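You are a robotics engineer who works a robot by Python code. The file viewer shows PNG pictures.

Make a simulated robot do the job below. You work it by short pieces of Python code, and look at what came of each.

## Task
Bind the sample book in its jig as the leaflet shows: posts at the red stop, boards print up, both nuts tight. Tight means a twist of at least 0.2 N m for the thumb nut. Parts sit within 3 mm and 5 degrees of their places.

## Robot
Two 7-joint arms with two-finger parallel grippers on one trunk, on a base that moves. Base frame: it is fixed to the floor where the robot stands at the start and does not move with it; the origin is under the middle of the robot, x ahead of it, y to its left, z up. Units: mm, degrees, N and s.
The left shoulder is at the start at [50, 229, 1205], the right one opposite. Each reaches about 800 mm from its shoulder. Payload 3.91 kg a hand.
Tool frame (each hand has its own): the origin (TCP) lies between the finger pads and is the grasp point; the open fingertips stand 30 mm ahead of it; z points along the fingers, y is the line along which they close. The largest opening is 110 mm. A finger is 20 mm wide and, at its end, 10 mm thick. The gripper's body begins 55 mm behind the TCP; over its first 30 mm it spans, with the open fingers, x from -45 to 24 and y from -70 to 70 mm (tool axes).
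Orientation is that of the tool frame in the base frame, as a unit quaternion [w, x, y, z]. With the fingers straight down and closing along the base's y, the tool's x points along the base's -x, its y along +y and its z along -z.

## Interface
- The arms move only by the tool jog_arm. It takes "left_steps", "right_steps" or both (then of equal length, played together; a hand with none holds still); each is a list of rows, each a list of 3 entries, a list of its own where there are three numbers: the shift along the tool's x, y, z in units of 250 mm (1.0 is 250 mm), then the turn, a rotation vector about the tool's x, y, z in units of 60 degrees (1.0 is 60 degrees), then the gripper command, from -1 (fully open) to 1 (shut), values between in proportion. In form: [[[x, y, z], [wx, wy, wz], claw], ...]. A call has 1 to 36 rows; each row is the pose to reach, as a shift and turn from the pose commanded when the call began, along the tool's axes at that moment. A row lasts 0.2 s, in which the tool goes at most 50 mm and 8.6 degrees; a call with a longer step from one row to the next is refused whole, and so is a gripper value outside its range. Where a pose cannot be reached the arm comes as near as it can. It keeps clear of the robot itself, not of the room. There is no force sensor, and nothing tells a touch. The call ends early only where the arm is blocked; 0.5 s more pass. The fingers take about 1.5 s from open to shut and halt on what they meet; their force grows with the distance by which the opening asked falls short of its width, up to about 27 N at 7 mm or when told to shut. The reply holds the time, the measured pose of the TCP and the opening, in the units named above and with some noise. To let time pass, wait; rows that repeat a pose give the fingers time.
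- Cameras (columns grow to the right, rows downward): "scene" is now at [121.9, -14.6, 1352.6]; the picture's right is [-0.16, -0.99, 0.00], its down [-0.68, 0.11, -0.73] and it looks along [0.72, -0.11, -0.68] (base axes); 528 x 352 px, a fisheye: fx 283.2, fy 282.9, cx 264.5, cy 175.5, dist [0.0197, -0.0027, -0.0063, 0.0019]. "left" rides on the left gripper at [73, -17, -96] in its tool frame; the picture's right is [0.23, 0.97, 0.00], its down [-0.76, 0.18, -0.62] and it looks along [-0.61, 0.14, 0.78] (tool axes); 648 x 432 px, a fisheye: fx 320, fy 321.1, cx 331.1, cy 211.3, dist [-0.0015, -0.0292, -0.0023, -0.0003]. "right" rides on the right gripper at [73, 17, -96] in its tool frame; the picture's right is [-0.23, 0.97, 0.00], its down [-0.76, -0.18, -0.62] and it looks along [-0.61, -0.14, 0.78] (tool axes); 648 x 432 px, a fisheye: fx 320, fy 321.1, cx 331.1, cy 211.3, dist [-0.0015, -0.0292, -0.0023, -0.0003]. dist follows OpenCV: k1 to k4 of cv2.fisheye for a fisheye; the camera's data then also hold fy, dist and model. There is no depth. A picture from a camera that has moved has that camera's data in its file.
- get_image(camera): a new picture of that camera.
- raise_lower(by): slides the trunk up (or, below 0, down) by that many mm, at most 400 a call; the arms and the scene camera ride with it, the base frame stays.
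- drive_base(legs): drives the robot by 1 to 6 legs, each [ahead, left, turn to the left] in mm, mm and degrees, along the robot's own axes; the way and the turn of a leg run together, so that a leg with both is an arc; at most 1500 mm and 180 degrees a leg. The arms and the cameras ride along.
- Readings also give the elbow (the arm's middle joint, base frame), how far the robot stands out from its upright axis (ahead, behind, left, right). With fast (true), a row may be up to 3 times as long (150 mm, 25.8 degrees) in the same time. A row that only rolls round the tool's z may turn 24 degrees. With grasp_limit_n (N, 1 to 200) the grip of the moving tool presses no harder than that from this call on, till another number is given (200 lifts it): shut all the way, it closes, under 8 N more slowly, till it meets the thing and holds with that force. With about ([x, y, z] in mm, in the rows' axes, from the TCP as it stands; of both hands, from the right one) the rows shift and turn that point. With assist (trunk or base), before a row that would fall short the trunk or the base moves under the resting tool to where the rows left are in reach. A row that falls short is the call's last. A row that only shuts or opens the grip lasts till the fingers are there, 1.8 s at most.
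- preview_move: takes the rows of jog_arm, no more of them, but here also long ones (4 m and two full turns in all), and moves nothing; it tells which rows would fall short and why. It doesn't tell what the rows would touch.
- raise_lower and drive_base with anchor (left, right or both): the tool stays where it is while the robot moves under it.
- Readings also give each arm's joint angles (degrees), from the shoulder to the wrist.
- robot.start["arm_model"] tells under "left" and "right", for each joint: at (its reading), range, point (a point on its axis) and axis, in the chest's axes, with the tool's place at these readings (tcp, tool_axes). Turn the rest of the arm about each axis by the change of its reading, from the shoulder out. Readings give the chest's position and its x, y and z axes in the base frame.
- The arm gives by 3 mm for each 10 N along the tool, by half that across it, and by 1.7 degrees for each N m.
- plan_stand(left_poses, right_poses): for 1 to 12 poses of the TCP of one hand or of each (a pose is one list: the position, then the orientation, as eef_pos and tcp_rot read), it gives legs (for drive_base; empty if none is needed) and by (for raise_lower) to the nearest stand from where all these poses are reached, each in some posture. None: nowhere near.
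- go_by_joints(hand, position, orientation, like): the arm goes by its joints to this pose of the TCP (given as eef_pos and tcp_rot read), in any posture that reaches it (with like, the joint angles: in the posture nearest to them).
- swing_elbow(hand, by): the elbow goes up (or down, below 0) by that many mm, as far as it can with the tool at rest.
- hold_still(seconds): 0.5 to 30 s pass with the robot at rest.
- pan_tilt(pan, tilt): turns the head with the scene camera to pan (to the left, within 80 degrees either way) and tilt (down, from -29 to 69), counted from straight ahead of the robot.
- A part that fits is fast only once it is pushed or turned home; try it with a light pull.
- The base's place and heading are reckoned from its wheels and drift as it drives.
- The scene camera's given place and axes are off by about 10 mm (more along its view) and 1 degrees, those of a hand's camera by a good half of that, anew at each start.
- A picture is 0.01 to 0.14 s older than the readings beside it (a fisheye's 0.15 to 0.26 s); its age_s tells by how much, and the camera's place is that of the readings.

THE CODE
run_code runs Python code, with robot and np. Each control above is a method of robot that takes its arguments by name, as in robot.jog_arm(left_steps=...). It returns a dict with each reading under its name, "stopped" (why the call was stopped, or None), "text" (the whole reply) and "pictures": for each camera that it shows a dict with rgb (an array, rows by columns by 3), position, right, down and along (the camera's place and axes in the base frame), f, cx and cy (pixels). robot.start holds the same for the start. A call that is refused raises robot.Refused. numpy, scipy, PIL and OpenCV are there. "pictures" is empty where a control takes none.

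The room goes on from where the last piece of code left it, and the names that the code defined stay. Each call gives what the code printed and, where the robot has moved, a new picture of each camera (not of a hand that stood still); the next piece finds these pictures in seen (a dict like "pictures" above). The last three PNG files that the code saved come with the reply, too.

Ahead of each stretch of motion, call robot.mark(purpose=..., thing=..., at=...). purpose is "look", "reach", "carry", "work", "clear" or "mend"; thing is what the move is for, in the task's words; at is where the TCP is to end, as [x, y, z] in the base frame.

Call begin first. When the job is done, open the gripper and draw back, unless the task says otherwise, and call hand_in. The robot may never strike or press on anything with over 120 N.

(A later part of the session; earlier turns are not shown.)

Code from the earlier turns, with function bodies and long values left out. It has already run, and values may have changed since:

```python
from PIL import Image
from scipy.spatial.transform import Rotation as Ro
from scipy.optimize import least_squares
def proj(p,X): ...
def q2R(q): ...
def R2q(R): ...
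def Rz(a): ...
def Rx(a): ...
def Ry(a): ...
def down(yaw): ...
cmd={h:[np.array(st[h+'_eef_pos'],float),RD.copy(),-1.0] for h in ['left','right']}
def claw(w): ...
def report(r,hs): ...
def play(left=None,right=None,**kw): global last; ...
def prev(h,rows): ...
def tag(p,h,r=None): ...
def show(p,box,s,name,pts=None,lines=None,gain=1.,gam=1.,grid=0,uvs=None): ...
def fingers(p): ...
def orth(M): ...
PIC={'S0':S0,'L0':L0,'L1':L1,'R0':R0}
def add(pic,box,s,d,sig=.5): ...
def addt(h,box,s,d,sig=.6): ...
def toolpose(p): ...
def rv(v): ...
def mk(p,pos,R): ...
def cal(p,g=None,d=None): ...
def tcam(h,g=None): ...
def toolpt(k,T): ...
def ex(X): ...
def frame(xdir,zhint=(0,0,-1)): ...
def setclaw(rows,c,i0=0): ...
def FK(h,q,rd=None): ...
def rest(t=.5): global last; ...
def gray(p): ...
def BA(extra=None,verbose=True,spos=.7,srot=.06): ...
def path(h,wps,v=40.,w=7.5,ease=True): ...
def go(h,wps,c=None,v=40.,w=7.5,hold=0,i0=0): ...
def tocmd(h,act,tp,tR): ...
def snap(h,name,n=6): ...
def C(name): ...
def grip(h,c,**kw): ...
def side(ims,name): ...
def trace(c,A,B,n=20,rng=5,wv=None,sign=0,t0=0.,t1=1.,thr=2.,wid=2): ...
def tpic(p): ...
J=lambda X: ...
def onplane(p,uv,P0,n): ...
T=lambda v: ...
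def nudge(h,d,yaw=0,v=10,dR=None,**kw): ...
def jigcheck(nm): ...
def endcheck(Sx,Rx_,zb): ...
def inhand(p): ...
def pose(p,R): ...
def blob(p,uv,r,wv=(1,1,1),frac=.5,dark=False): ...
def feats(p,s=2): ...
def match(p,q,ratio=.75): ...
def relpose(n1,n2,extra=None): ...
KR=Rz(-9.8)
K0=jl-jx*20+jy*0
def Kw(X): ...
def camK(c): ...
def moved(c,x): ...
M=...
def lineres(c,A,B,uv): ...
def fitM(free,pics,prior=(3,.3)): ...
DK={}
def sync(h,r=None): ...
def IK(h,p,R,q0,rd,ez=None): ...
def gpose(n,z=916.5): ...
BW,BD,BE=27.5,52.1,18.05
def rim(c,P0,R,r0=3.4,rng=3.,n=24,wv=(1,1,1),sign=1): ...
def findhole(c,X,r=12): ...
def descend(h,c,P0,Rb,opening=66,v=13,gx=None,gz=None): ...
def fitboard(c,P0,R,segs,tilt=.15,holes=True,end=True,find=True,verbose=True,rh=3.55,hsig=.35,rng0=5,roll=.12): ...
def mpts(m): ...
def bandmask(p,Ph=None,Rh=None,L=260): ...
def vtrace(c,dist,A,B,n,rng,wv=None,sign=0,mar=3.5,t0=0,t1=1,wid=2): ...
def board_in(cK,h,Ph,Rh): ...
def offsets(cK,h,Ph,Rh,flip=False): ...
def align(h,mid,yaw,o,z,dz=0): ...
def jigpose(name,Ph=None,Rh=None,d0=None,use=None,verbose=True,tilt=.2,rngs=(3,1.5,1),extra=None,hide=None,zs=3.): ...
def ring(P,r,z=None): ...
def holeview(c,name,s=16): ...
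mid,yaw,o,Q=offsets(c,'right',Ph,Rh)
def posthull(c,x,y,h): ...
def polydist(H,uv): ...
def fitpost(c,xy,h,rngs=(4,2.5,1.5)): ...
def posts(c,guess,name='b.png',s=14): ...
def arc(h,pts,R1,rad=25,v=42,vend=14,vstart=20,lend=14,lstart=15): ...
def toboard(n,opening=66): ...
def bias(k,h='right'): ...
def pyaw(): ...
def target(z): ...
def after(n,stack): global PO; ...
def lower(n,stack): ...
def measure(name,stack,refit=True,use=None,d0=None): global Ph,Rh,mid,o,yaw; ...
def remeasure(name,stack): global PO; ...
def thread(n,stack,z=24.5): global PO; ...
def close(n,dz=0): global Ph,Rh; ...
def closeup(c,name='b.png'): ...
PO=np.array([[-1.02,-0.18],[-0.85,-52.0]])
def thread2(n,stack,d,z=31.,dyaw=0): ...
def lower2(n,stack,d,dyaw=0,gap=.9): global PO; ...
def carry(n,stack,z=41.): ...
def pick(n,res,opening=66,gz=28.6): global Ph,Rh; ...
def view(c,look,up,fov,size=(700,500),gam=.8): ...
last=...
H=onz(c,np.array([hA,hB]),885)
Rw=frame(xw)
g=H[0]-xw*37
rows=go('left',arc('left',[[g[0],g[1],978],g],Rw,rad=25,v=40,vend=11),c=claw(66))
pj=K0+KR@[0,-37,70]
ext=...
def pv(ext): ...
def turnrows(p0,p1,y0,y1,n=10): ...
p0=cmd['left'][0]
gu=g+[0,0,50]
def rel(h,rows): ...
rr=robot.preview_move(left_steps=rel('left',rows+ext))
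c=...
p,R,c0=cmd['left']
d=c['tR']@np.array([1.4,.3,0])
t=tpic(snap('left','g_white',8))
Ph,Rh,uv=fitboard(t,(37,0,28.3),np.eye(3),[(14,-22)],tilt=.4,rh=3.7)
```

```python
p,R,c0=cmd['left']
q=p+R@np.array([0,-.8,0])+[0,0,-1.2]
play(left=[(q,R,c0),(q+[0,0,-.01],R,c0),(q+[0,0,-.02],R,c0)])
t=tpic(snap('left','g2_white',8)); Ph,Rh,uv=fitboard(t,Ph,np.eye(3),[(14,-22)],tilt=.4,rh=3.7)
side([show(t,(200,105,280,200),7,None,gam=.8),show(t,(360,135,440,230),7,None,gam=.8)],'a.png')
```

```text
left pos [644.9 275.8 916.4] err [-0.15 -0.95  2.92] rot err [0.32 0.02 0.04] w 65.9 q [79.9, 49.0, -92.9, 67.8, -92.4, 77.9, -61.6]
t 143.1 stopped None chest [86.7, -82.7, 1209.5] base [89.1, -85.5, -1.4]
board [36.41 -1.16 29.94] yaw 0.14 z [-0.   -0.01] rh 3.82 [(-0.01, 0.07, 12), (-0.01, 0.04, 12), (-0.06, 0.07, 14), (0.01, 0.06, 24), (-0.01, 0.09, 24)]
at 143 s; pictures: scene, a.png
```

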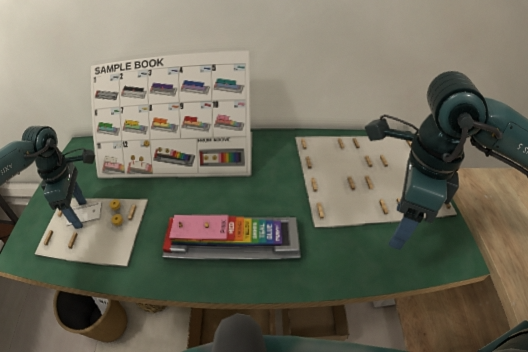

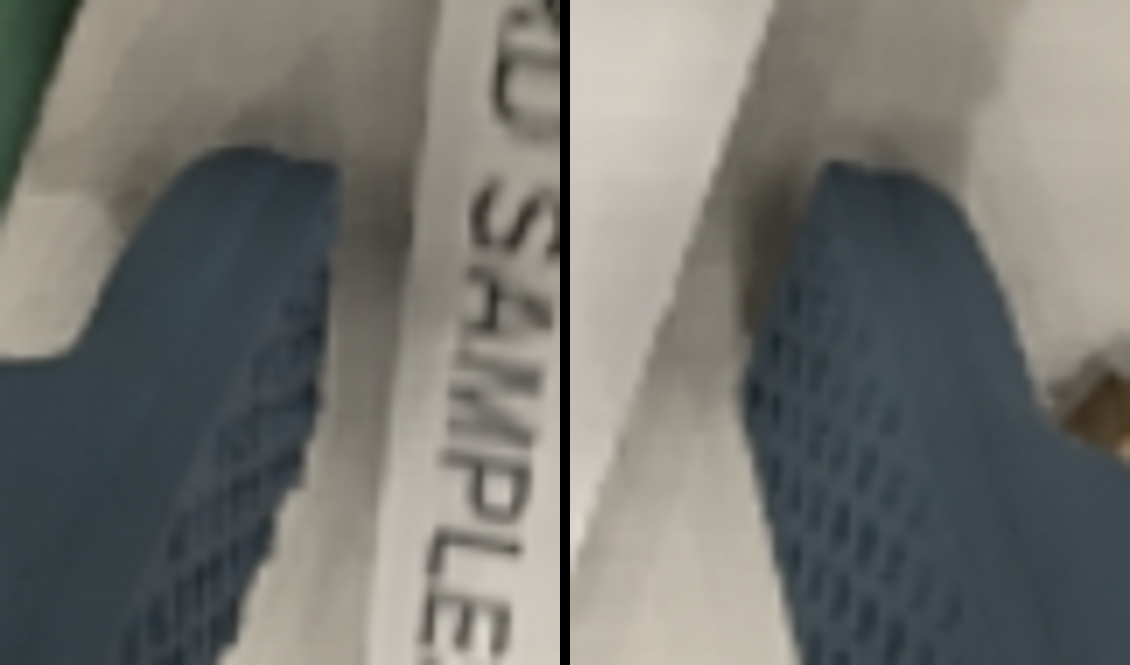

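```python
p,R,c0=cmd['left']; q=p+[0,0,1.5]
play(left=[(q,R,c0),(q,R,1.),(q,R,1.)])
if last['left_width']>56: grip('left',1.)
t=tpic(snap('left','c_white',8)); Ph,Rh,uv=fitboard(t,Ph+[0,1,0],np.eye(3),[(14,-22)],tilt=.6,rh=3.7)
if 52<last['left_width']<56:
    robot.mark(purpose='carry',thing='white cover board',at=(K0+KR@[0,-37,58]).tolist())
    nudge('left',[0,0,14],v=10)
    t=tpic(snap('left','u_white',8)); Ph,Rh,uv=fitboard(t,Ph,np.eye(3),[(14,-22),(-62,-72)],tilt=1.,rh=3.7,roll=.5)
show(t,(180,0,480,270),4,'a.png',uvs=uv,gam=1.0)
```

```text
left pos [645.1 275.6 915.8] err [ 0.05 -1.15  0.82] rot err [ 0.16  0.01 -0.12] w 53.9 q [79.9, 49.1, -92.9, 67.9, -92.5, 77.8, -61.6]
t 144.3 stopped None chest [87.0, -82.7, 1209.4] base [89.1, -85.5, -1.4]
board [36.13  0.05 29.95] yaw 0.10 z [-0.01 -0.  ] rh 3.81 [(-0.01, 0.09, 12), (-0.01, 0.05, 12), (-0.06, 0.07, 14), (0.02, 0.07, 24), (-0.03, 0.08, 24)]
left pos [644.7 275.7 929.6] err [-0.35 -1.05  0.62] rot err [ 0.16  0.01 -0.12] w 53.9 q [81.1, 49.5, -92.5, 68.7, -92.3, 79.3, -61.3]
t 145.2 stopped None chest [87.0, -82.7, 1209.5] base [89.1, -85.5, -1.4]
board [36.32 -0.02 29.4 ] yaw 0.03 z [ 0.26 -0.21] rh 3.77 [(-0.02, 0.05, 12), (0.15, 0.09, 3), (-0.02, 0.04, 12), (-0.05, 0.04, 3), (0.02, 0.11, 14), (0.0, 0.1, 24), (-0.01, 0.08, 24)]
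at 145 s; pictures: scene, left, a.png
```

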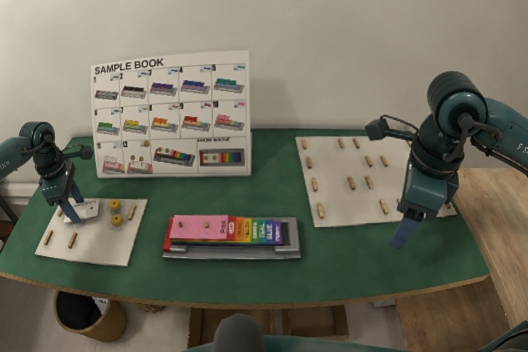

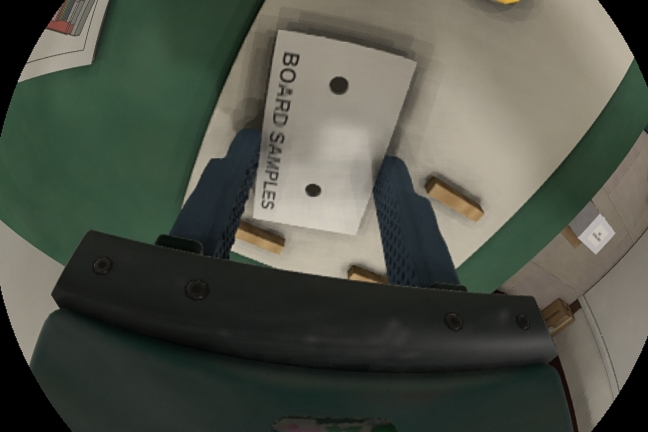

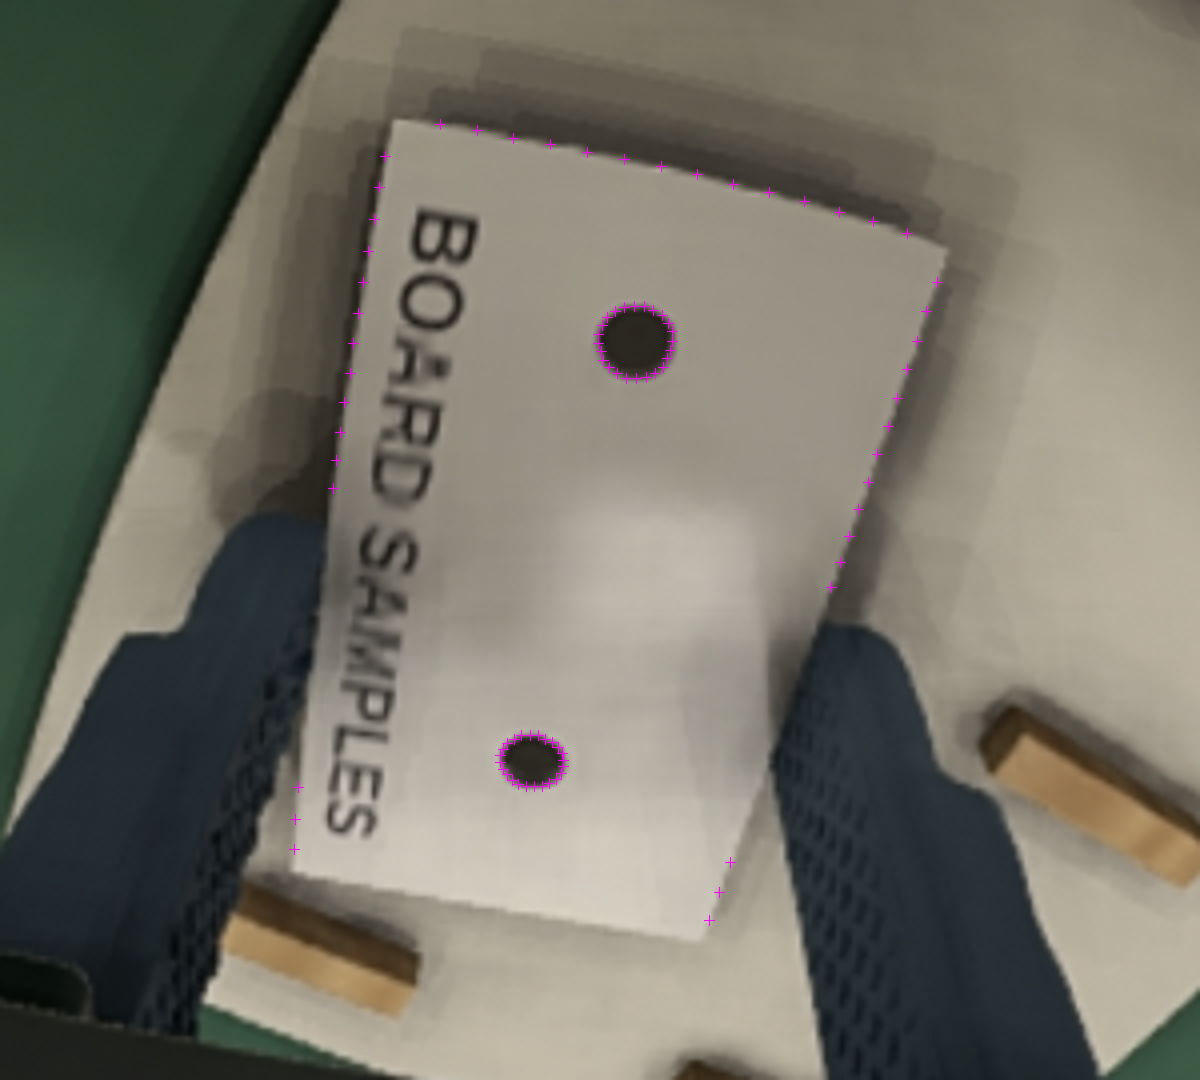

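```python
Rh=frame([Rh[0,0],Rh[1,0],0],(0,0,1)); Ph=np.array([36.25,0.,29.6])
Rt=KR@down(-90+0.2); o_=np.array([*PO.mean(0),54.])-down(-90)@(Ph-Rh[:,0]*BD/2)
tp=K0+KR@o_+np.array([-3.,2.,2.]); print(tp)
p=cmd['left'][0]
w=Ro.from_matrix(cmd['left'][1].T@Rt).as_rotvec(); print(np.degrees(w))
rows=go('left',arc('left',[[p[0],p[1],1000],[tp[0],tp[1],1010],tp],Rt,rad=30,v=42,vend=10,lend=14,lstart=20),w=8.2); print(len(rows))
rr=robot.preview_move(left_steps=rel('left',rows)); print(rr['text'][:300])
if 'every row' in rr['text']:
    play(left=rows); pic=snap('left','a_white',8); show(cal(pic),(130,0,500,300),3,'a.png',gam=.8); print(last['text'][:700])
```

```text
[539.01 -26.06 984.1 ]
[  -0.      0.   -162.74]
26
every row is in reach
left pos [541.1 -26.3 985.7] err [ 2.09 -0.24  1.6 ] rot err [-0.13  0.34  0.19] w 53.9 q [87.5, 25.8, -93.2, 97.0, -92.4, 85.9, 153.4]
t 150.6 stopped None chest [88.0, -82.7, 1211.0] base [89.1, -85.5, -1.4]
time: 150.6
left_eef_pos: [541.1, -26.3, 985.7]
left_tcp_rot: [-0.001, 0.763, 0.647, -0.003]
left_width: 53.9
left_joint angles: [87.5, 25.8, -93.2, 97.0, -92.4, 85.9, 153.4]
left_elbow: [432.2, 254.5, 1198.3]
right_eef_pos: [408.2, -344.5, 1045.5]
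right_tcp_rot: [-0.001, 0.9, 0.437, 0.0]
right_width: 65.6
right_joint angles: [74.3, 68.2, -67.0, 133.1, -88.4, 100.0, 10.5]
right_elbow: [252.9, -598.1, 1182.1]
left joints allow a turn about the tool's z of: [320.0, -20.0]
trunk travel left (down, up): [-430.0, 73.0]
robot x, y, heading: [89.1, -85.5, -1.4]
stands out: [511.0, 295.0, 404.0, 575.0]
chest position: [88.0, -82.7, 1211.0]
chest axes: [[0.9997, -0.0264, 0.0], [0.0264, 0.9997, 0.0001
at 151 s; pictures: scene, left, a.png
```

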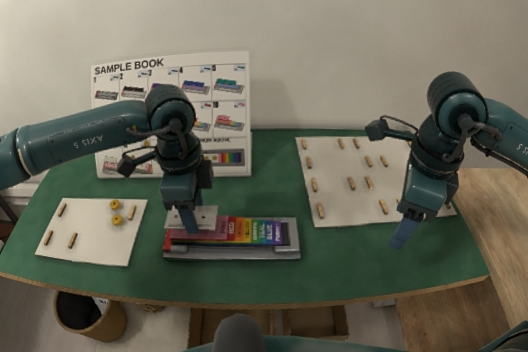

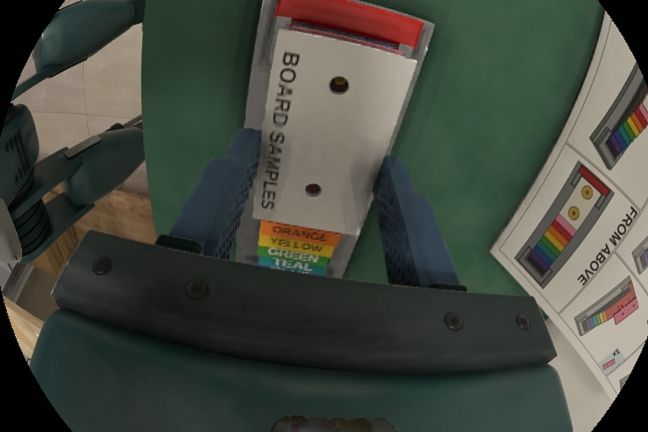

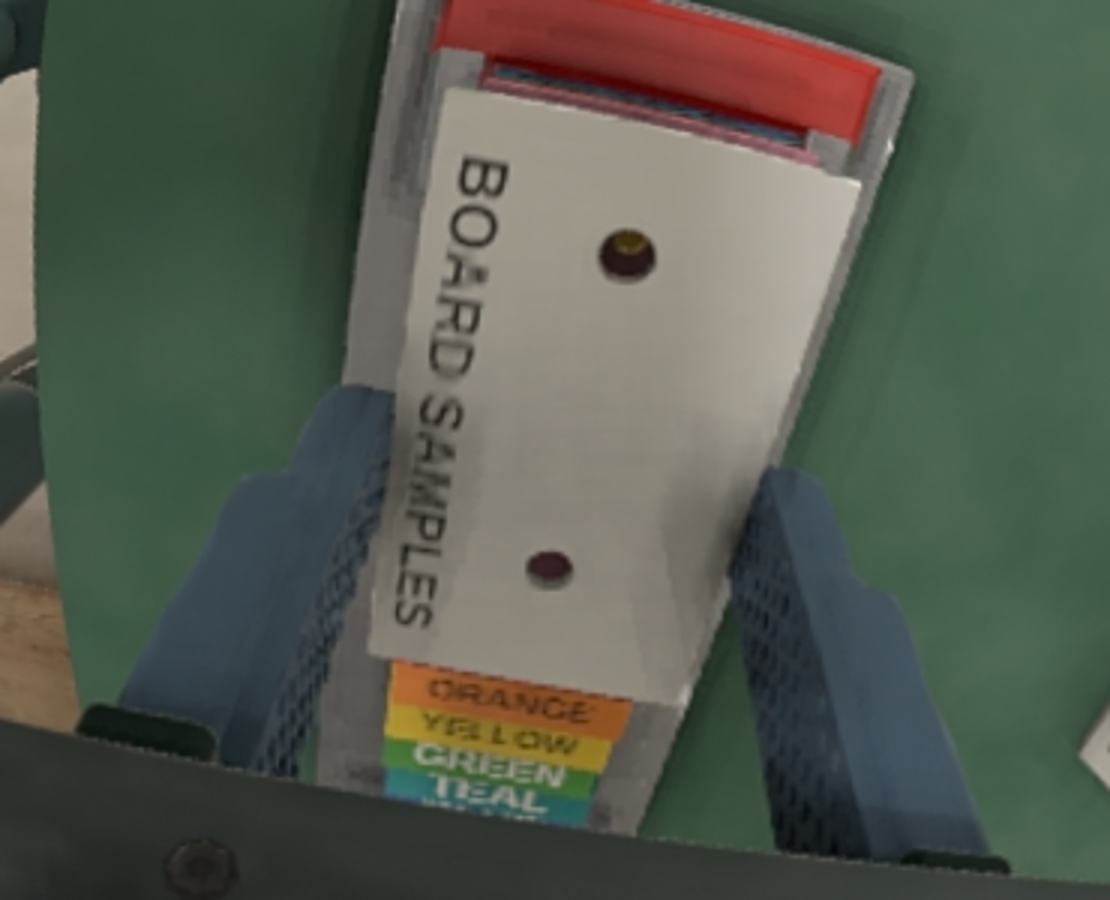

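```python
P_=mpts(M); print({k:np.round(v,1) for k,v in P_.items()})
c0=camK(cal(PIC['a_white']))
obs={'cF':(130+915/3,71/3),'rFo':(130+857/3,146/3),'rNo':(130+434/3,48/3)}
f=lambda x:np.concatenate([(proj(moved(c0,np.r_[x[:3],.1,.24,x[3]]),P_[k])-v) for k,v in obs.items()])
s=least_squares(f,np.zeros(4)); print(s.x,s.fun)
DL=np.r_[s.x[:3],.1,.24,s.x[3]]
def measureL(name,stack,d0=None,use=None,held=True):
    global mid,yaw,o
    p=snap('left',name,6)
    c=jigpose(name,Ph if held else None,Rh if held else None,DL if d0 is None else d0,use=use or ['cFcF2','cNcN2','rFirFo','rNirNo','rFirNi'],rngs=(2.1,1.3,1),hide=stack)
    mid,yaw,o,Q=offsets(c,'left',Ph,Rh); print('OFF',mid[:2]-PO.mean(0),'yaw %.2f'%(yaw-pyaw()),'z %.1f'%mid[2],'bias',*bias(name,'left'))
    ims=[]
    for xy in PO:
        X=np.array([*xy,35.1]); u=proj(c,X); ims.append(show(c,(u[0]-20,u[1]-20,u[0]+20,u[1]+20),9.5,None,gam=.55,lines=[ring(X,2.0)]))
    col=Image.new('RGB',(ims[0].width,ims[0].height*2)); col.paste(ims[0],(0,0)); col.paste(ims[1],(0,ims[0].height))
    side([show(c,(190,0,470,280),2.8,None,gam=.7,uvs=c['uvs']),col],'a.png')
    return c
PO=np.array([[-0.85,-0.15],[-0.7,-52.1]])
t=tpic(PIC['a_white']); P2,R2,uv=fitboard(t,Ph,np.eye(3),[(14,-22)],tilt=.5,rh=3.7,find=False,rng0=2)
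c=measureL('a2_white',23.2)
```

```text
{'t1': array([ 0. ,  0. , 35.1]), 't2': array([  0. , -51.7,  35.1]), 'f1': array([ 0. , -2.6,  0. ]), 'f2': array([  0. , -54.4,   0. ]), 'bF0': array([27.5, 18. ,  0. ]), 'bF1': array([  27.5, -207. ,    0. ]), 'bN0': array([-27.5,  18. ,   0. ]), 'bN1': array([ -27.5, -207. ,    0. ]), 'cF': array([ 48.9,  38.2, -11.8]), 'cF2': array([  49.3, -226.9,  -11.8]), 'wFo': array([36.9, -7.4,  1.5]), 'wFi': array([28.9, -7.4,  1.5]), 'rFo': array([36.9, 20.9,  1.5]), 'rFi': array([28.9, 20.8,  1.5]), 'oF': array([39. , 35.9,  0.5]), 'cN': array([-50.9,  38.1, -11.8]), 'cN2': array([ -50.5, -227.1,  -11.8]), 'wNo': array([-38.8,  -7.5,   1.5]), 'wNi': array([-30.8,  -7.5,   1.5]), 'rNo': array([-38.8,  20.7,   1.5]), 'rNi': array([-30.8,  20.7,   1.5]), 'oN': array([-41. ,  35.8,   0.5]), 'xF': array([38.9, 36.4, -0.5]), 'yF': array([38.9, 20.9, -0.5]), 'xN': array([-40.9,  36.2,  -0.5]), 'yN': array([-40.9,  20.7,  -0.5])}
[ 1.29  0.51 -7.39 -0.51] [ 1.41  0.38 -1.35 -0.69  0.1   0.32]
board [36.42  0.01 29.52] yaw 0.11 z [ 0.06 -0.04] rh 3.77 [(0.01, 0.13, 12), (-0.07, 0.04, 12), (0.23, 0.11, 14), (-0.02, 0.18, 24), (0.0, 0.08, 24)]
jig [ 0.75  0.24 -2.91  0.02  0.23 -0.15] +- [0.72 0.6  0.32] {'cFcF2': (0.01, 0.17, 36), 'cNcN2': (0.02, 0.17, 41), 'rFirNi': (0.18, 0.17, 16), 'rFirFo': (0.2, 0.01, 4), 'rNirNo': (-0.32, 0.02, 4)}
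hole1 [-2.11  1.96 54.51] hole2 [ -1.89 -50.14  54.67] yaw 0.24 tilt [-0.33 -0.18]
OFF [-1.22  2.03] yaw 0.07 z 54.6 bias [ 2.28  0.36 -1.38] [-0.18  0.33  0.07]
at 151 s; pictures: a.png
```

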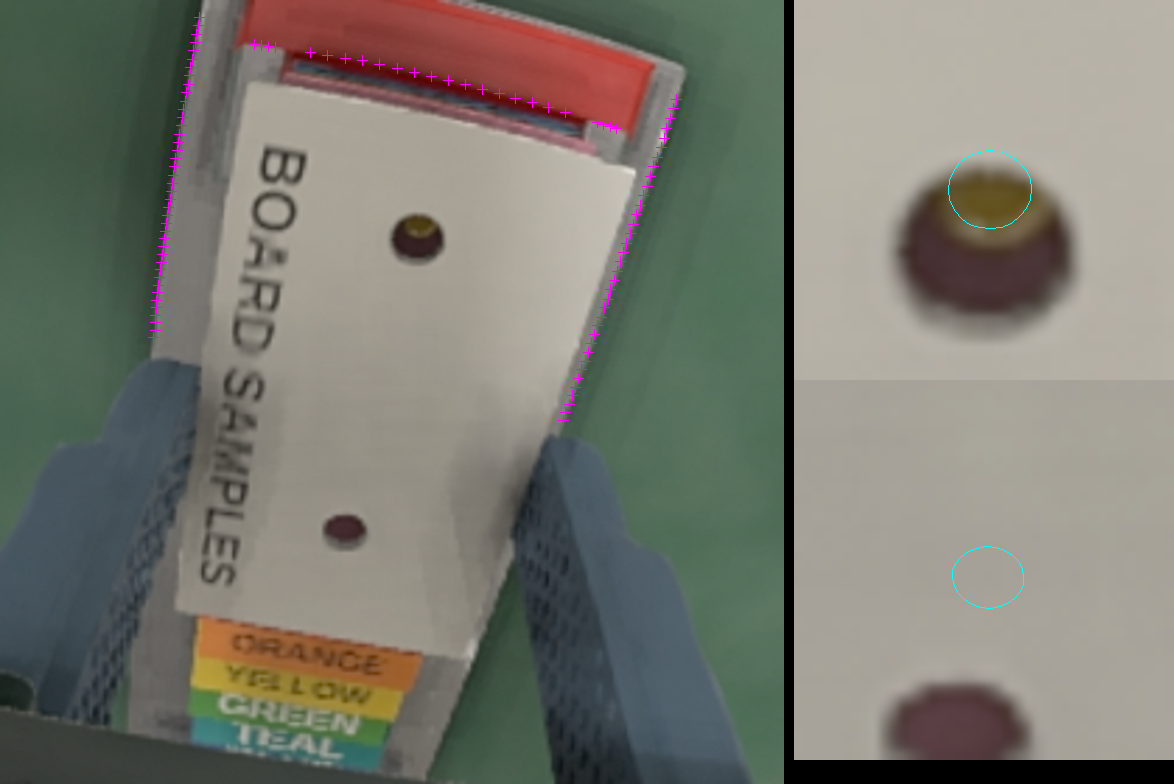

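```python
DL=np.array([.75,.24,-2.9,.05,.23,-.15])
p,R,c0=cmd['left']; q=p+KR@[1.7,-2.0,0]
play(left=go('left',[(q+[0,0,-5],R,6),(q+[0,0,-12.8],R,5)]))
c=measureL('b_white',23.2)
```

```text
left pos [542.1 -27.4 971.4] err [1.76 0.92 0.1 ] rot err [-0.15  0.17  0.19] w 53.9 q [86.2, 25.3, -94.0, 96.2, -93.8, 84.7, 153.2]
t 152.3 stopped None chest [88.0, -82.6, 1211.0] base [89.1, -85.5, -1.4]
jig [ 2.11 -0.31 -2.48  0.02  0.23 -0.36] +- [0.68 0.53 0.28] {'cFcF2': (-0.0, 0.1, 38), 'cNcN2': (0.04, 0.17, 39), 'rFirNi': (0.24, 0.15, 16), 'rFirFo': (0.22, 0.03, 4), 'rNirNo': (-0.34, 0.03, 4)}
hole1 [ 0.14  0.43 40.6 ] hole2 [  0.26 -51.67  40.81] yaw 0.13 tilt [-0.53 -0.23]
OFF [0.97 0.51] yaw -0.04 z 40.7 bias [ 2.86  0.86 -2.45] [-0.23  0.53 -0.04]
at 152 s; pictures: scene, left, a.png
```

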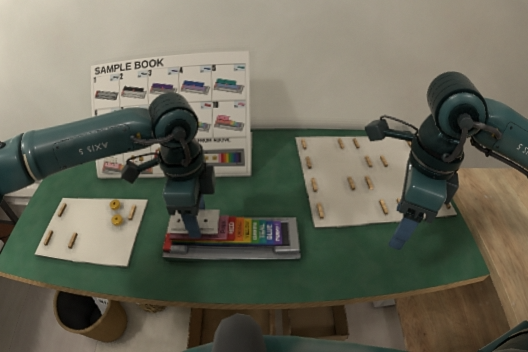

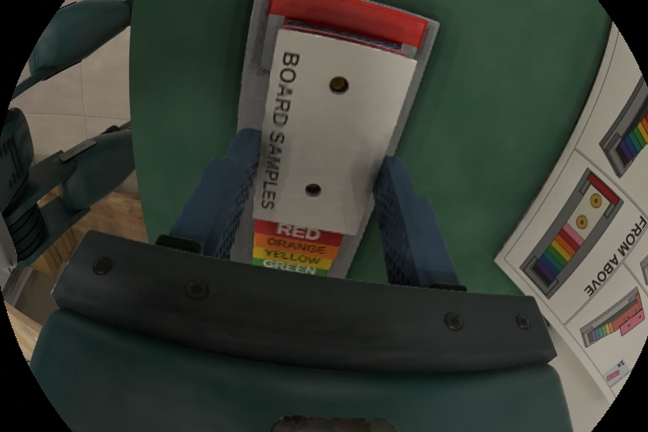

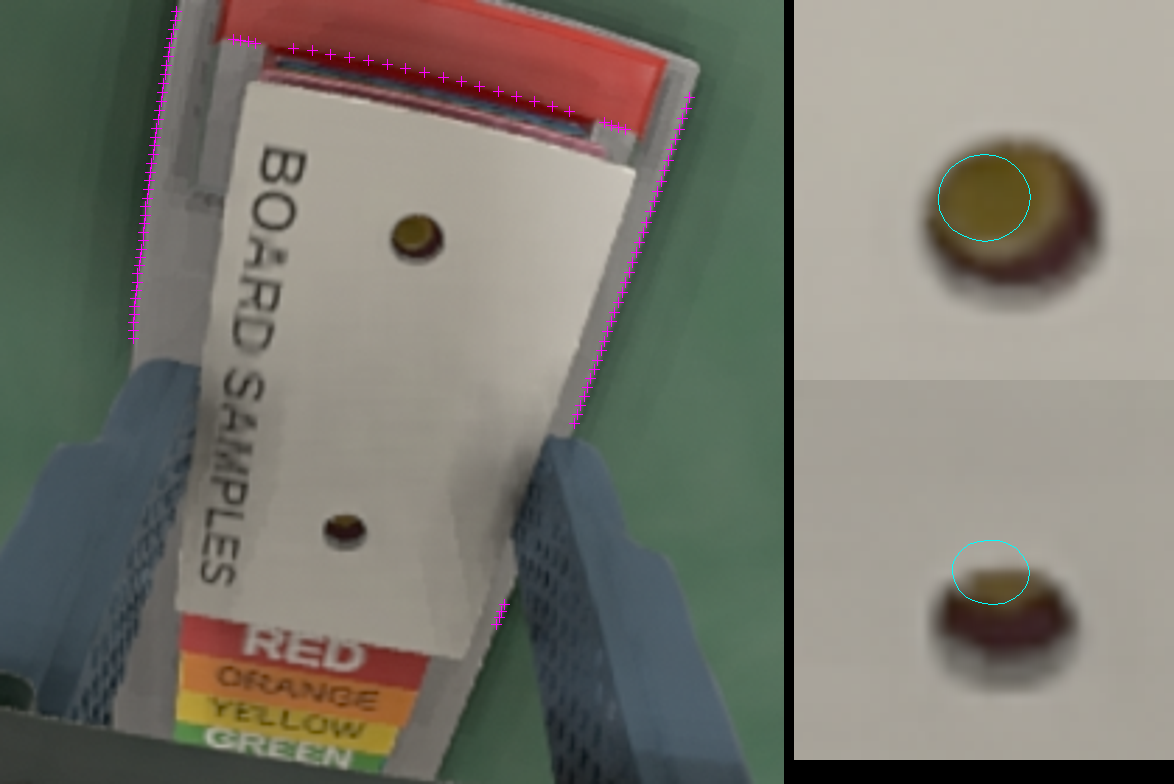

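```python
def closeup(c,h='left',name='b.png'):
    h1,Q,o_,Qt=board_in(c,h,Ph,Rh); h2=h1-Q[:,0]*BD; ims=[]
    for i,(xy,hh) in enumerate(zip(PO,(h1,h2))):
        X=np.array([*xy,(35.1+hh[2])/2]); u=proj(c,X)
        ims.append(show(c,(u[0]-22,u[1]-22,u[0]+22,u[1]+22),14,None,gam=.6,lines=[ring(hh,3.7),ring(np.array([*hh[:2],35.1]),2.0)]))
    side(ims,name)
p=cmd['left'][0]+KR@[-.6,-.3,0]; R=cmd['left'][1]
play(left=go('left',[(p+[0,0,-1.2],R,3),(p+[0,0,31.8-mid[2]],R,5)]))
c=measureL('t_white',23.2,d0=DK['b_white']); closeup(c)
```

```text
left pos [539.5 -28.3 962. ] err [-0.2   0.21 -0.39] rot err [-0.15  0.17  0.19] w 53.9 q [85.3, 25.1, -94.5, 96.1, -94.6, 84.0, 153.5]
t 153.3 stopped None chest [87.9, -82.7, 1211.0] base [89.1, -85.5, -1.4]
jig [ 3.26 -0.52 -1.69  0.    0.23 -0.18] +- [0.65 0.51 0.26] {'cFcF2': (0.01, 0.15, 35), 'cNcN2': (0.04, 0.17, 37), 'rFirNi': (0.24, 0.09, 16), 'rFirFo': (0.17, 0.03, 4), 'rNirNo': (-0.34, 0.02, 4)}
hole1 [-0.91 -1.06 32.08] hole2 [ -0.75 -53.16  32.2 ] yaw 0.17 tilt [-0.52 -0.14]
OFF [-0.06 -0.98] yaw 0.00 z 32.1 bias [ 2.43 -0.38 -2.13] [-0.14  0.52 -0.  ]
at 153 s; pictures: scene, left, a.png, b.png
```

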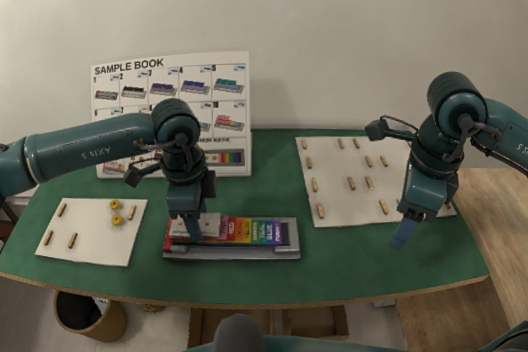

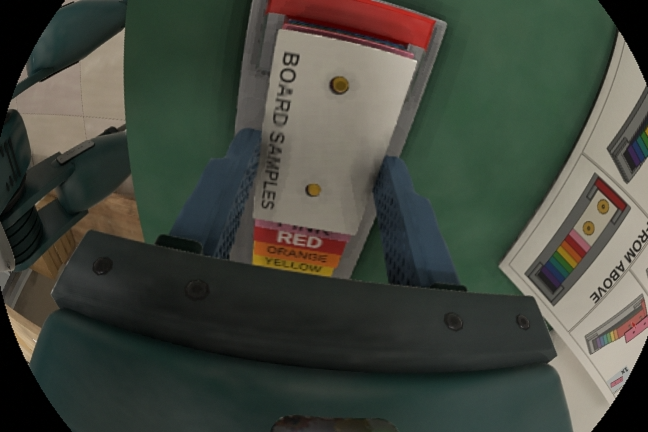

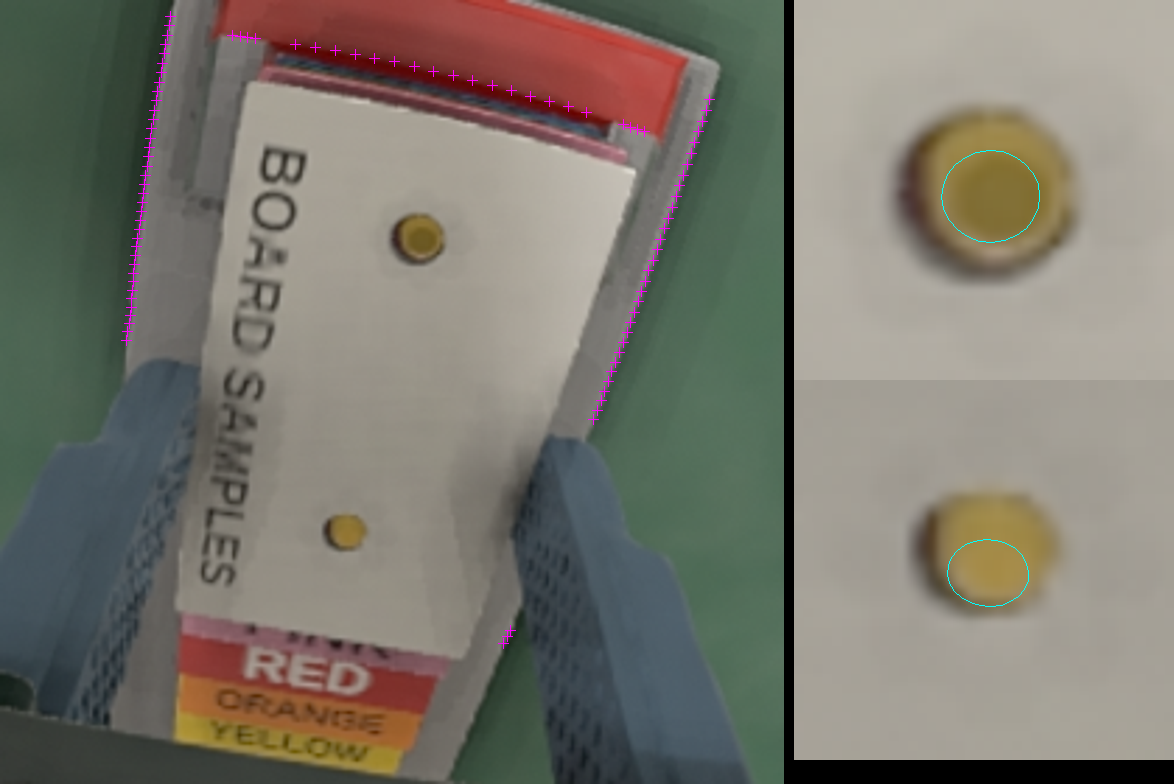

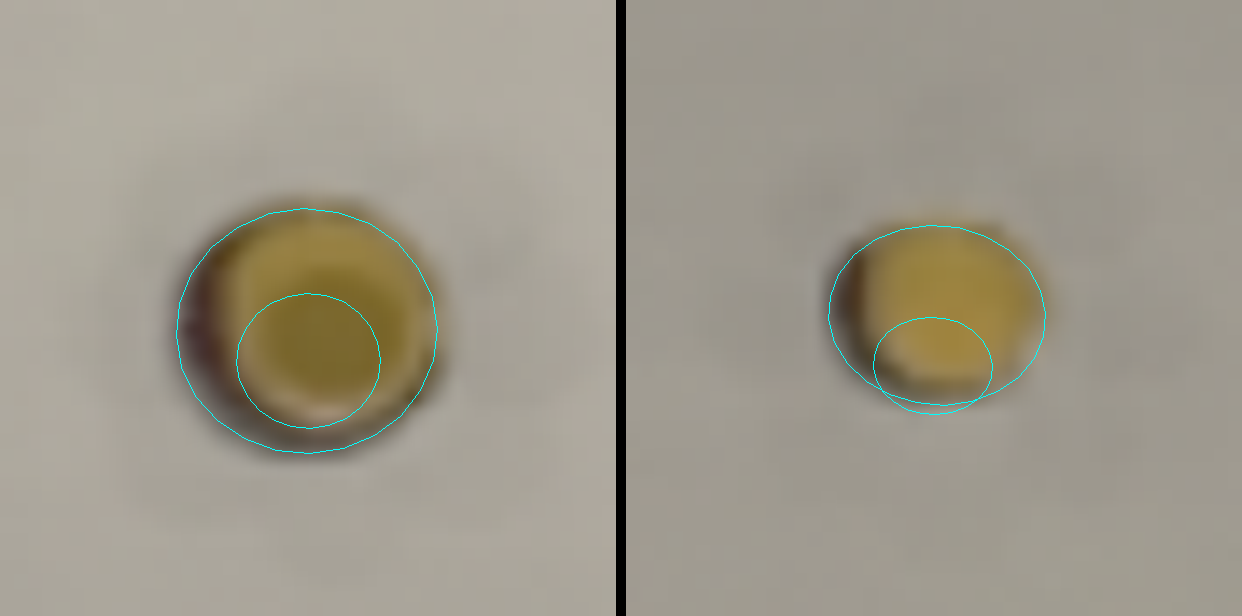

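```python
p=cmd['left'][0]+KR@[.55,.7,0]; R=cmd['left'][1]; c0=cmd['left'][2]
play(left=[(p+[0,0,z],R,c0) for z in (-.5,-2,-4.2,-5.2,-5.22)])
c=measureL('l_white',23.2,d0=DK['t_white'],use=['cFcF2','cNcN2','rFirFo','rNirNo']); closeup(c)
if mid[2]<28.0:
    robot.mark(purpose='clear',thing='white cover board',at=(cmd['left'][0]+[0,0,50]).tolist())
    grip('left',claw(66))
    snap('left','r_white',8)
    c=jigpose('r_white',Ph,Rh,DK['l_white'],use=['cFcF2','cNcN2','rFirFo','rNirNo'],rngs=(2.1,1.3,1))
    Pk,Rk,uv=fitboard(c,(*PO[0],26.3),frame((0,1,0)),[(14,-22),(-62,-72)],holes=False,find=False,tilt=.5,rng0=4)
    Pn=posts(c,PO,s=12); print('posts',Pn)
    show(c,(190,0,470,280),3.5,'a.png',gam=.8,uvs=np.vstack([c['uvs'],uv]))
```

```text
left pos [540.8 -28.7 959.3] err [ 0.44 -0.79  2.13] rot err [-0.15  0.17  0.19] w 53.9 q [84.9, 25.0, -94.7, 95.6, -94.9, 83.6, 153.1]
t 154.4 stopped None chest [87.9, -82.7, 1211.0] base [89.1, -85.5, -1.4]
jig [ 3.43  0.08 -3.04  0.01  0.23 -0.27] +- [0.64 0.48 0.25] {'cFcF2': (-0.02, 0.15, 35), 'cNcN2': (0.02, 0.11, 39), 'rFirFo': (-0.08, 0.04, 4), 'rNirNo': (-0.05, 0.06, 4)}
hole1 [ 0.54 -0.66 27.98] hole2 [  0.64 -52.76  28.16] yaw 0.11 tilt [-0.51 -0.21]
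OFF [ 1.36 -0.59] yaw -0.06 z 28.1 bias [ 3.28 -0.65 -0.97] [-0.21  0.51 -0.06]
at 154 s; pictures: scene, left, a.png, b.png
```

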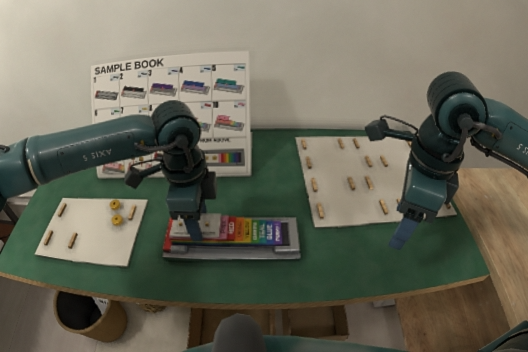

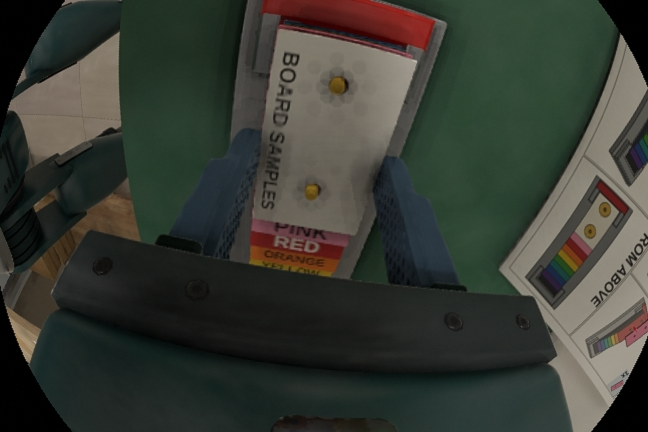

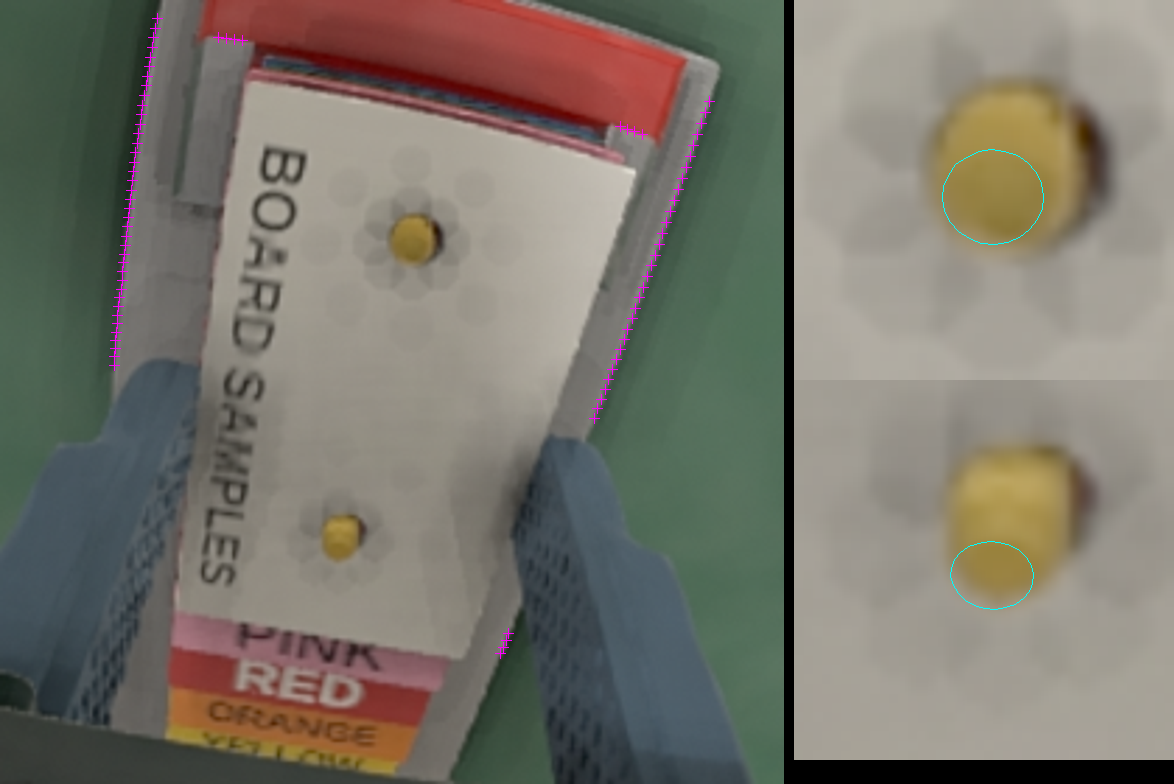

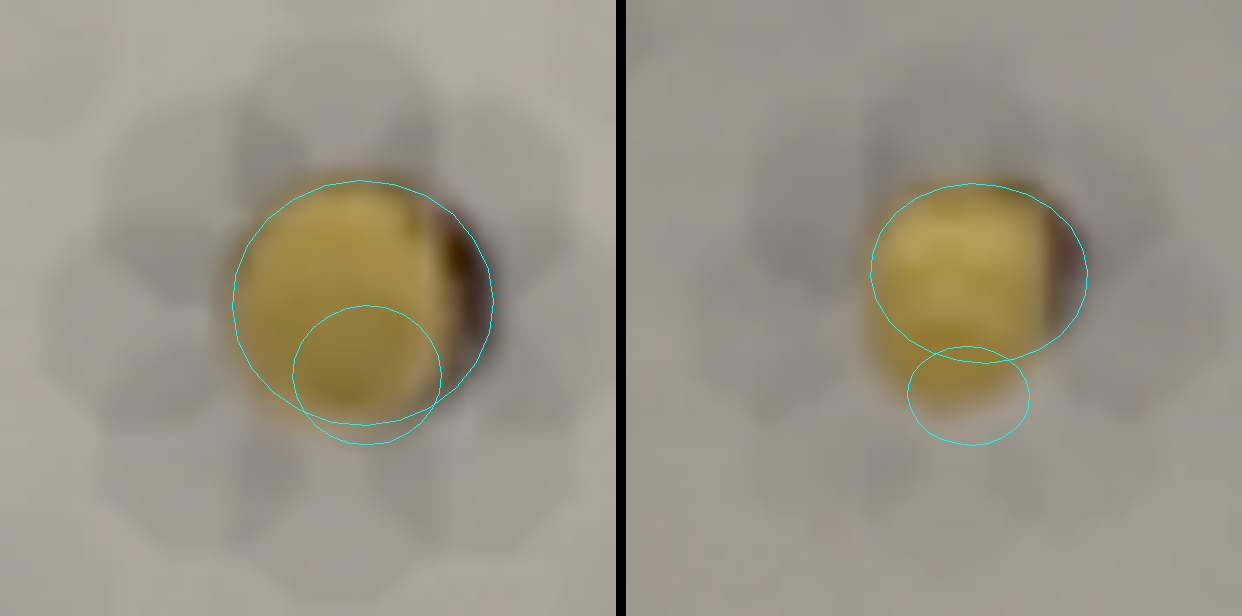

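```python
robot.mark(purpose='carry',thing='white cover board',at=(cmd['left'][0]+KR@[-.7,.4,0]).tolist())
p,R,c0=cmd['left']
play(left=[(p+KR@np.array(d),R,c0) for d in [(-.5,.3,.8),(-1.0,.5,.6),(-.9,.5,-.4),(-.9,.5,-.42)]])
c=measureL('l2_white',23.2,d0=DK['l_white'],use=['cFcF2','cNcN2','rFirFo','rNirNo']); closeup(c)
```

```text
left pos [540.7 -27.7 958.3] err [ 1.14 -0.43  1.55] rot err [-0.15  0.17  0.19] w 53.9 q [84.9, 25.3, -94.7, 96.0, -95.0, 83.6, 153.3]
t 155.3 stopped None chest [87.8, -82.6, 1211.0] base [89.1, -85.5, -1.4]
jig [ 1.96  0.35 -2.34  0.03  0.22 -0.21] +- [0.63 0.48 0.25] {'cFcF2': (-0.01, 0.13, 34), 'cNcN2': (-0.0, 0.09, 38), 'rFirFo': (-0.07, 0.02, 4), 'rNirNo': (-0.08, 0.05, 4)}
hole1 [-1.1   0.58 27.6 ] hole2 [ -0.94 -51.52  27.86] yaw 0.18 tilt [-0.4  -0.28]
OFF [-0.24  0.65] yaw 0.01 z 27.7 bias [ 2.54  0.13 -0.87] [-0.28  0.4   0.01]
at 155 s; pictures: scene, a.png, b.png
```

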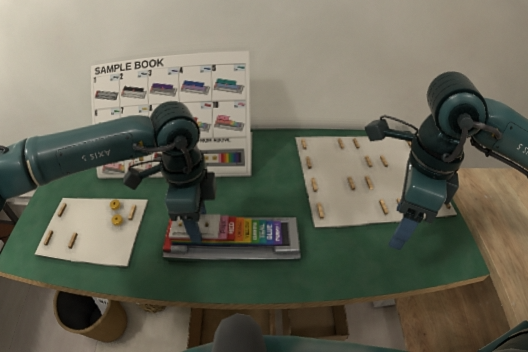

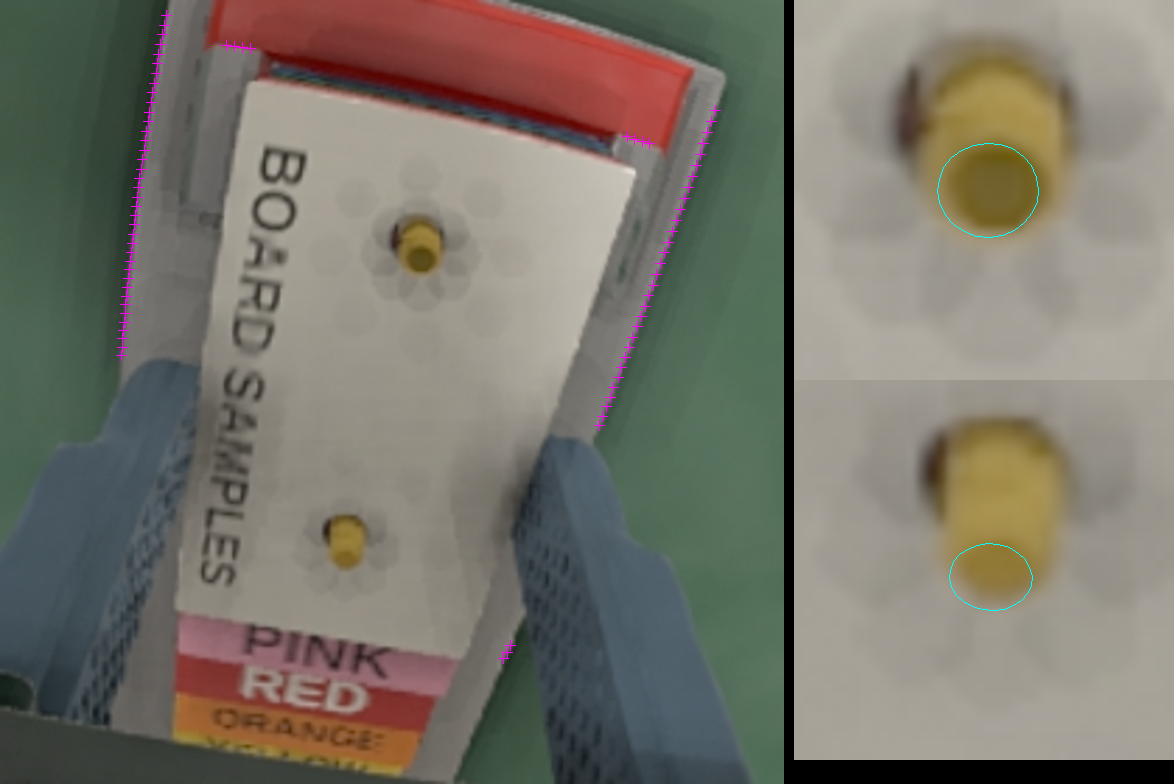

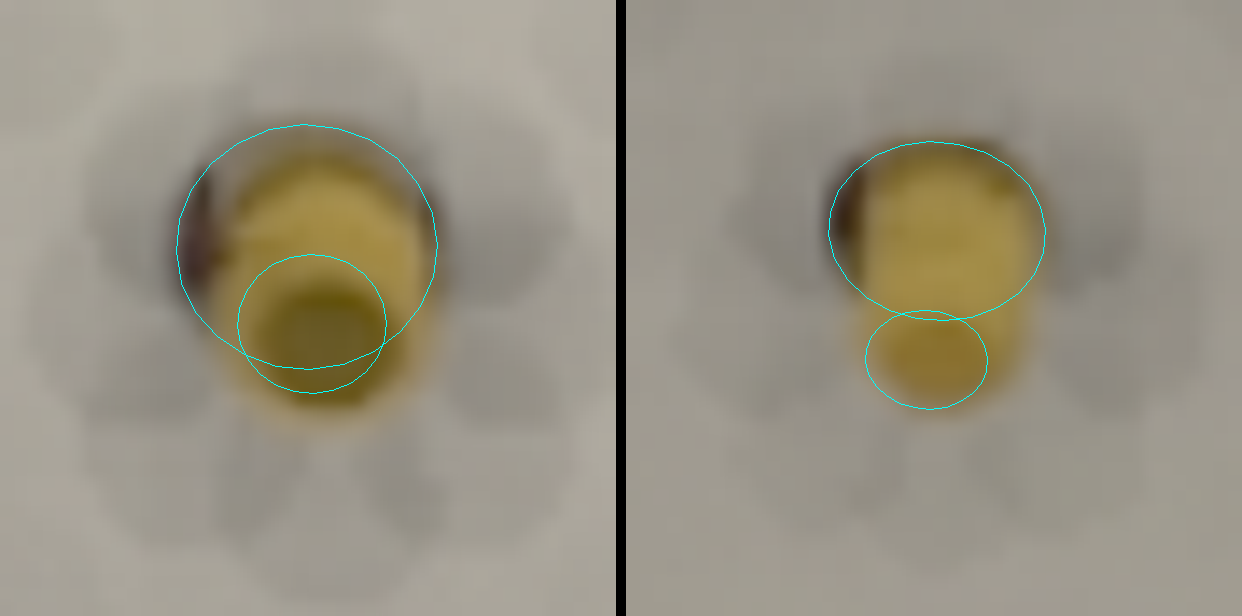

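```python
robot.mark(purpose='clear',thing='white cover board',at=(cmd['left'][0]+[0,0,50]).tolist())
p,R,c0=cmd['left']
play(left=[(p+[0,0,.6],R,claw(66)),(p+[0,0,1.2],R,claw(66)),(p+[0,0,1.22],R,claw(66))])
snap('left','r_white',8)
c=jigpose('r_white',Ph,Rh,DK['l2_white'],use=['cFcF2','cNcN2','rFirFo','rNirNo'],rngs=(2.1,1.3,1))
Pk,Rk,uv=fitboard(c,(*PO[0],27),frame((0,1,0)),[(14,-22),(-62,-72)],holes=False,find=False,tilt=.5,rng0=3)
Pn=posts(c,PO,s=12); print('posts',Pn)
show(c,(190,0,470,280),3.5,'a.png',gam=.8,uvs=np.vstack([c['uvs'],uv]))
ps=snap('scene','S16',8); show(ps,(150,190,310,275),8,'c.png',gam=.8)
```

```text
left pos [540.1 -29.  957.3] err [ 0.54 -1.73 -0.67] rot err [-0.15  0.17  0.19] w 66.0 q [84.8, 25.1, -94.7, 95.9, -95.1, 83.5, 153.4]
t 156.3 stopped None chest [87.9, -82.7, 1211.0] base [89.1, -85.5, -1.4]
jig [ 2.44  0.64 -2.44  0.02  0.22 -0.18] +- [0.63 0.46 0.26] {'cFcF2': (-0.02, 0.14, 42), 'cNcN2': (-0.01, 0.1, 36), 'rFirFo': (-0.08, 0.04, 4), 'rNirNo': (-0.07, 0.05, 4)}
board [-0.86  1.31 28.11] yaw 90.16 z [-0.    0.19] rh 3.55 [(-0.0, 0.08, 12), (-0.01, 0.1, 3), (0.0, 0.07, 12), (-0.01, 0.05, 3), (-0.0, 0.08, 14)]
post [-0.42  1.01] grow 0.43 res 0.19 n 20
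post [ -0.32 -51.3 ] grow -0.25 res 0.21 n 31
posts [[ -0.42   1.01]
 [ -0.32 -51.3 ]]
at 156 s; pictures: scene, left, b.png, a.png, c.png
```

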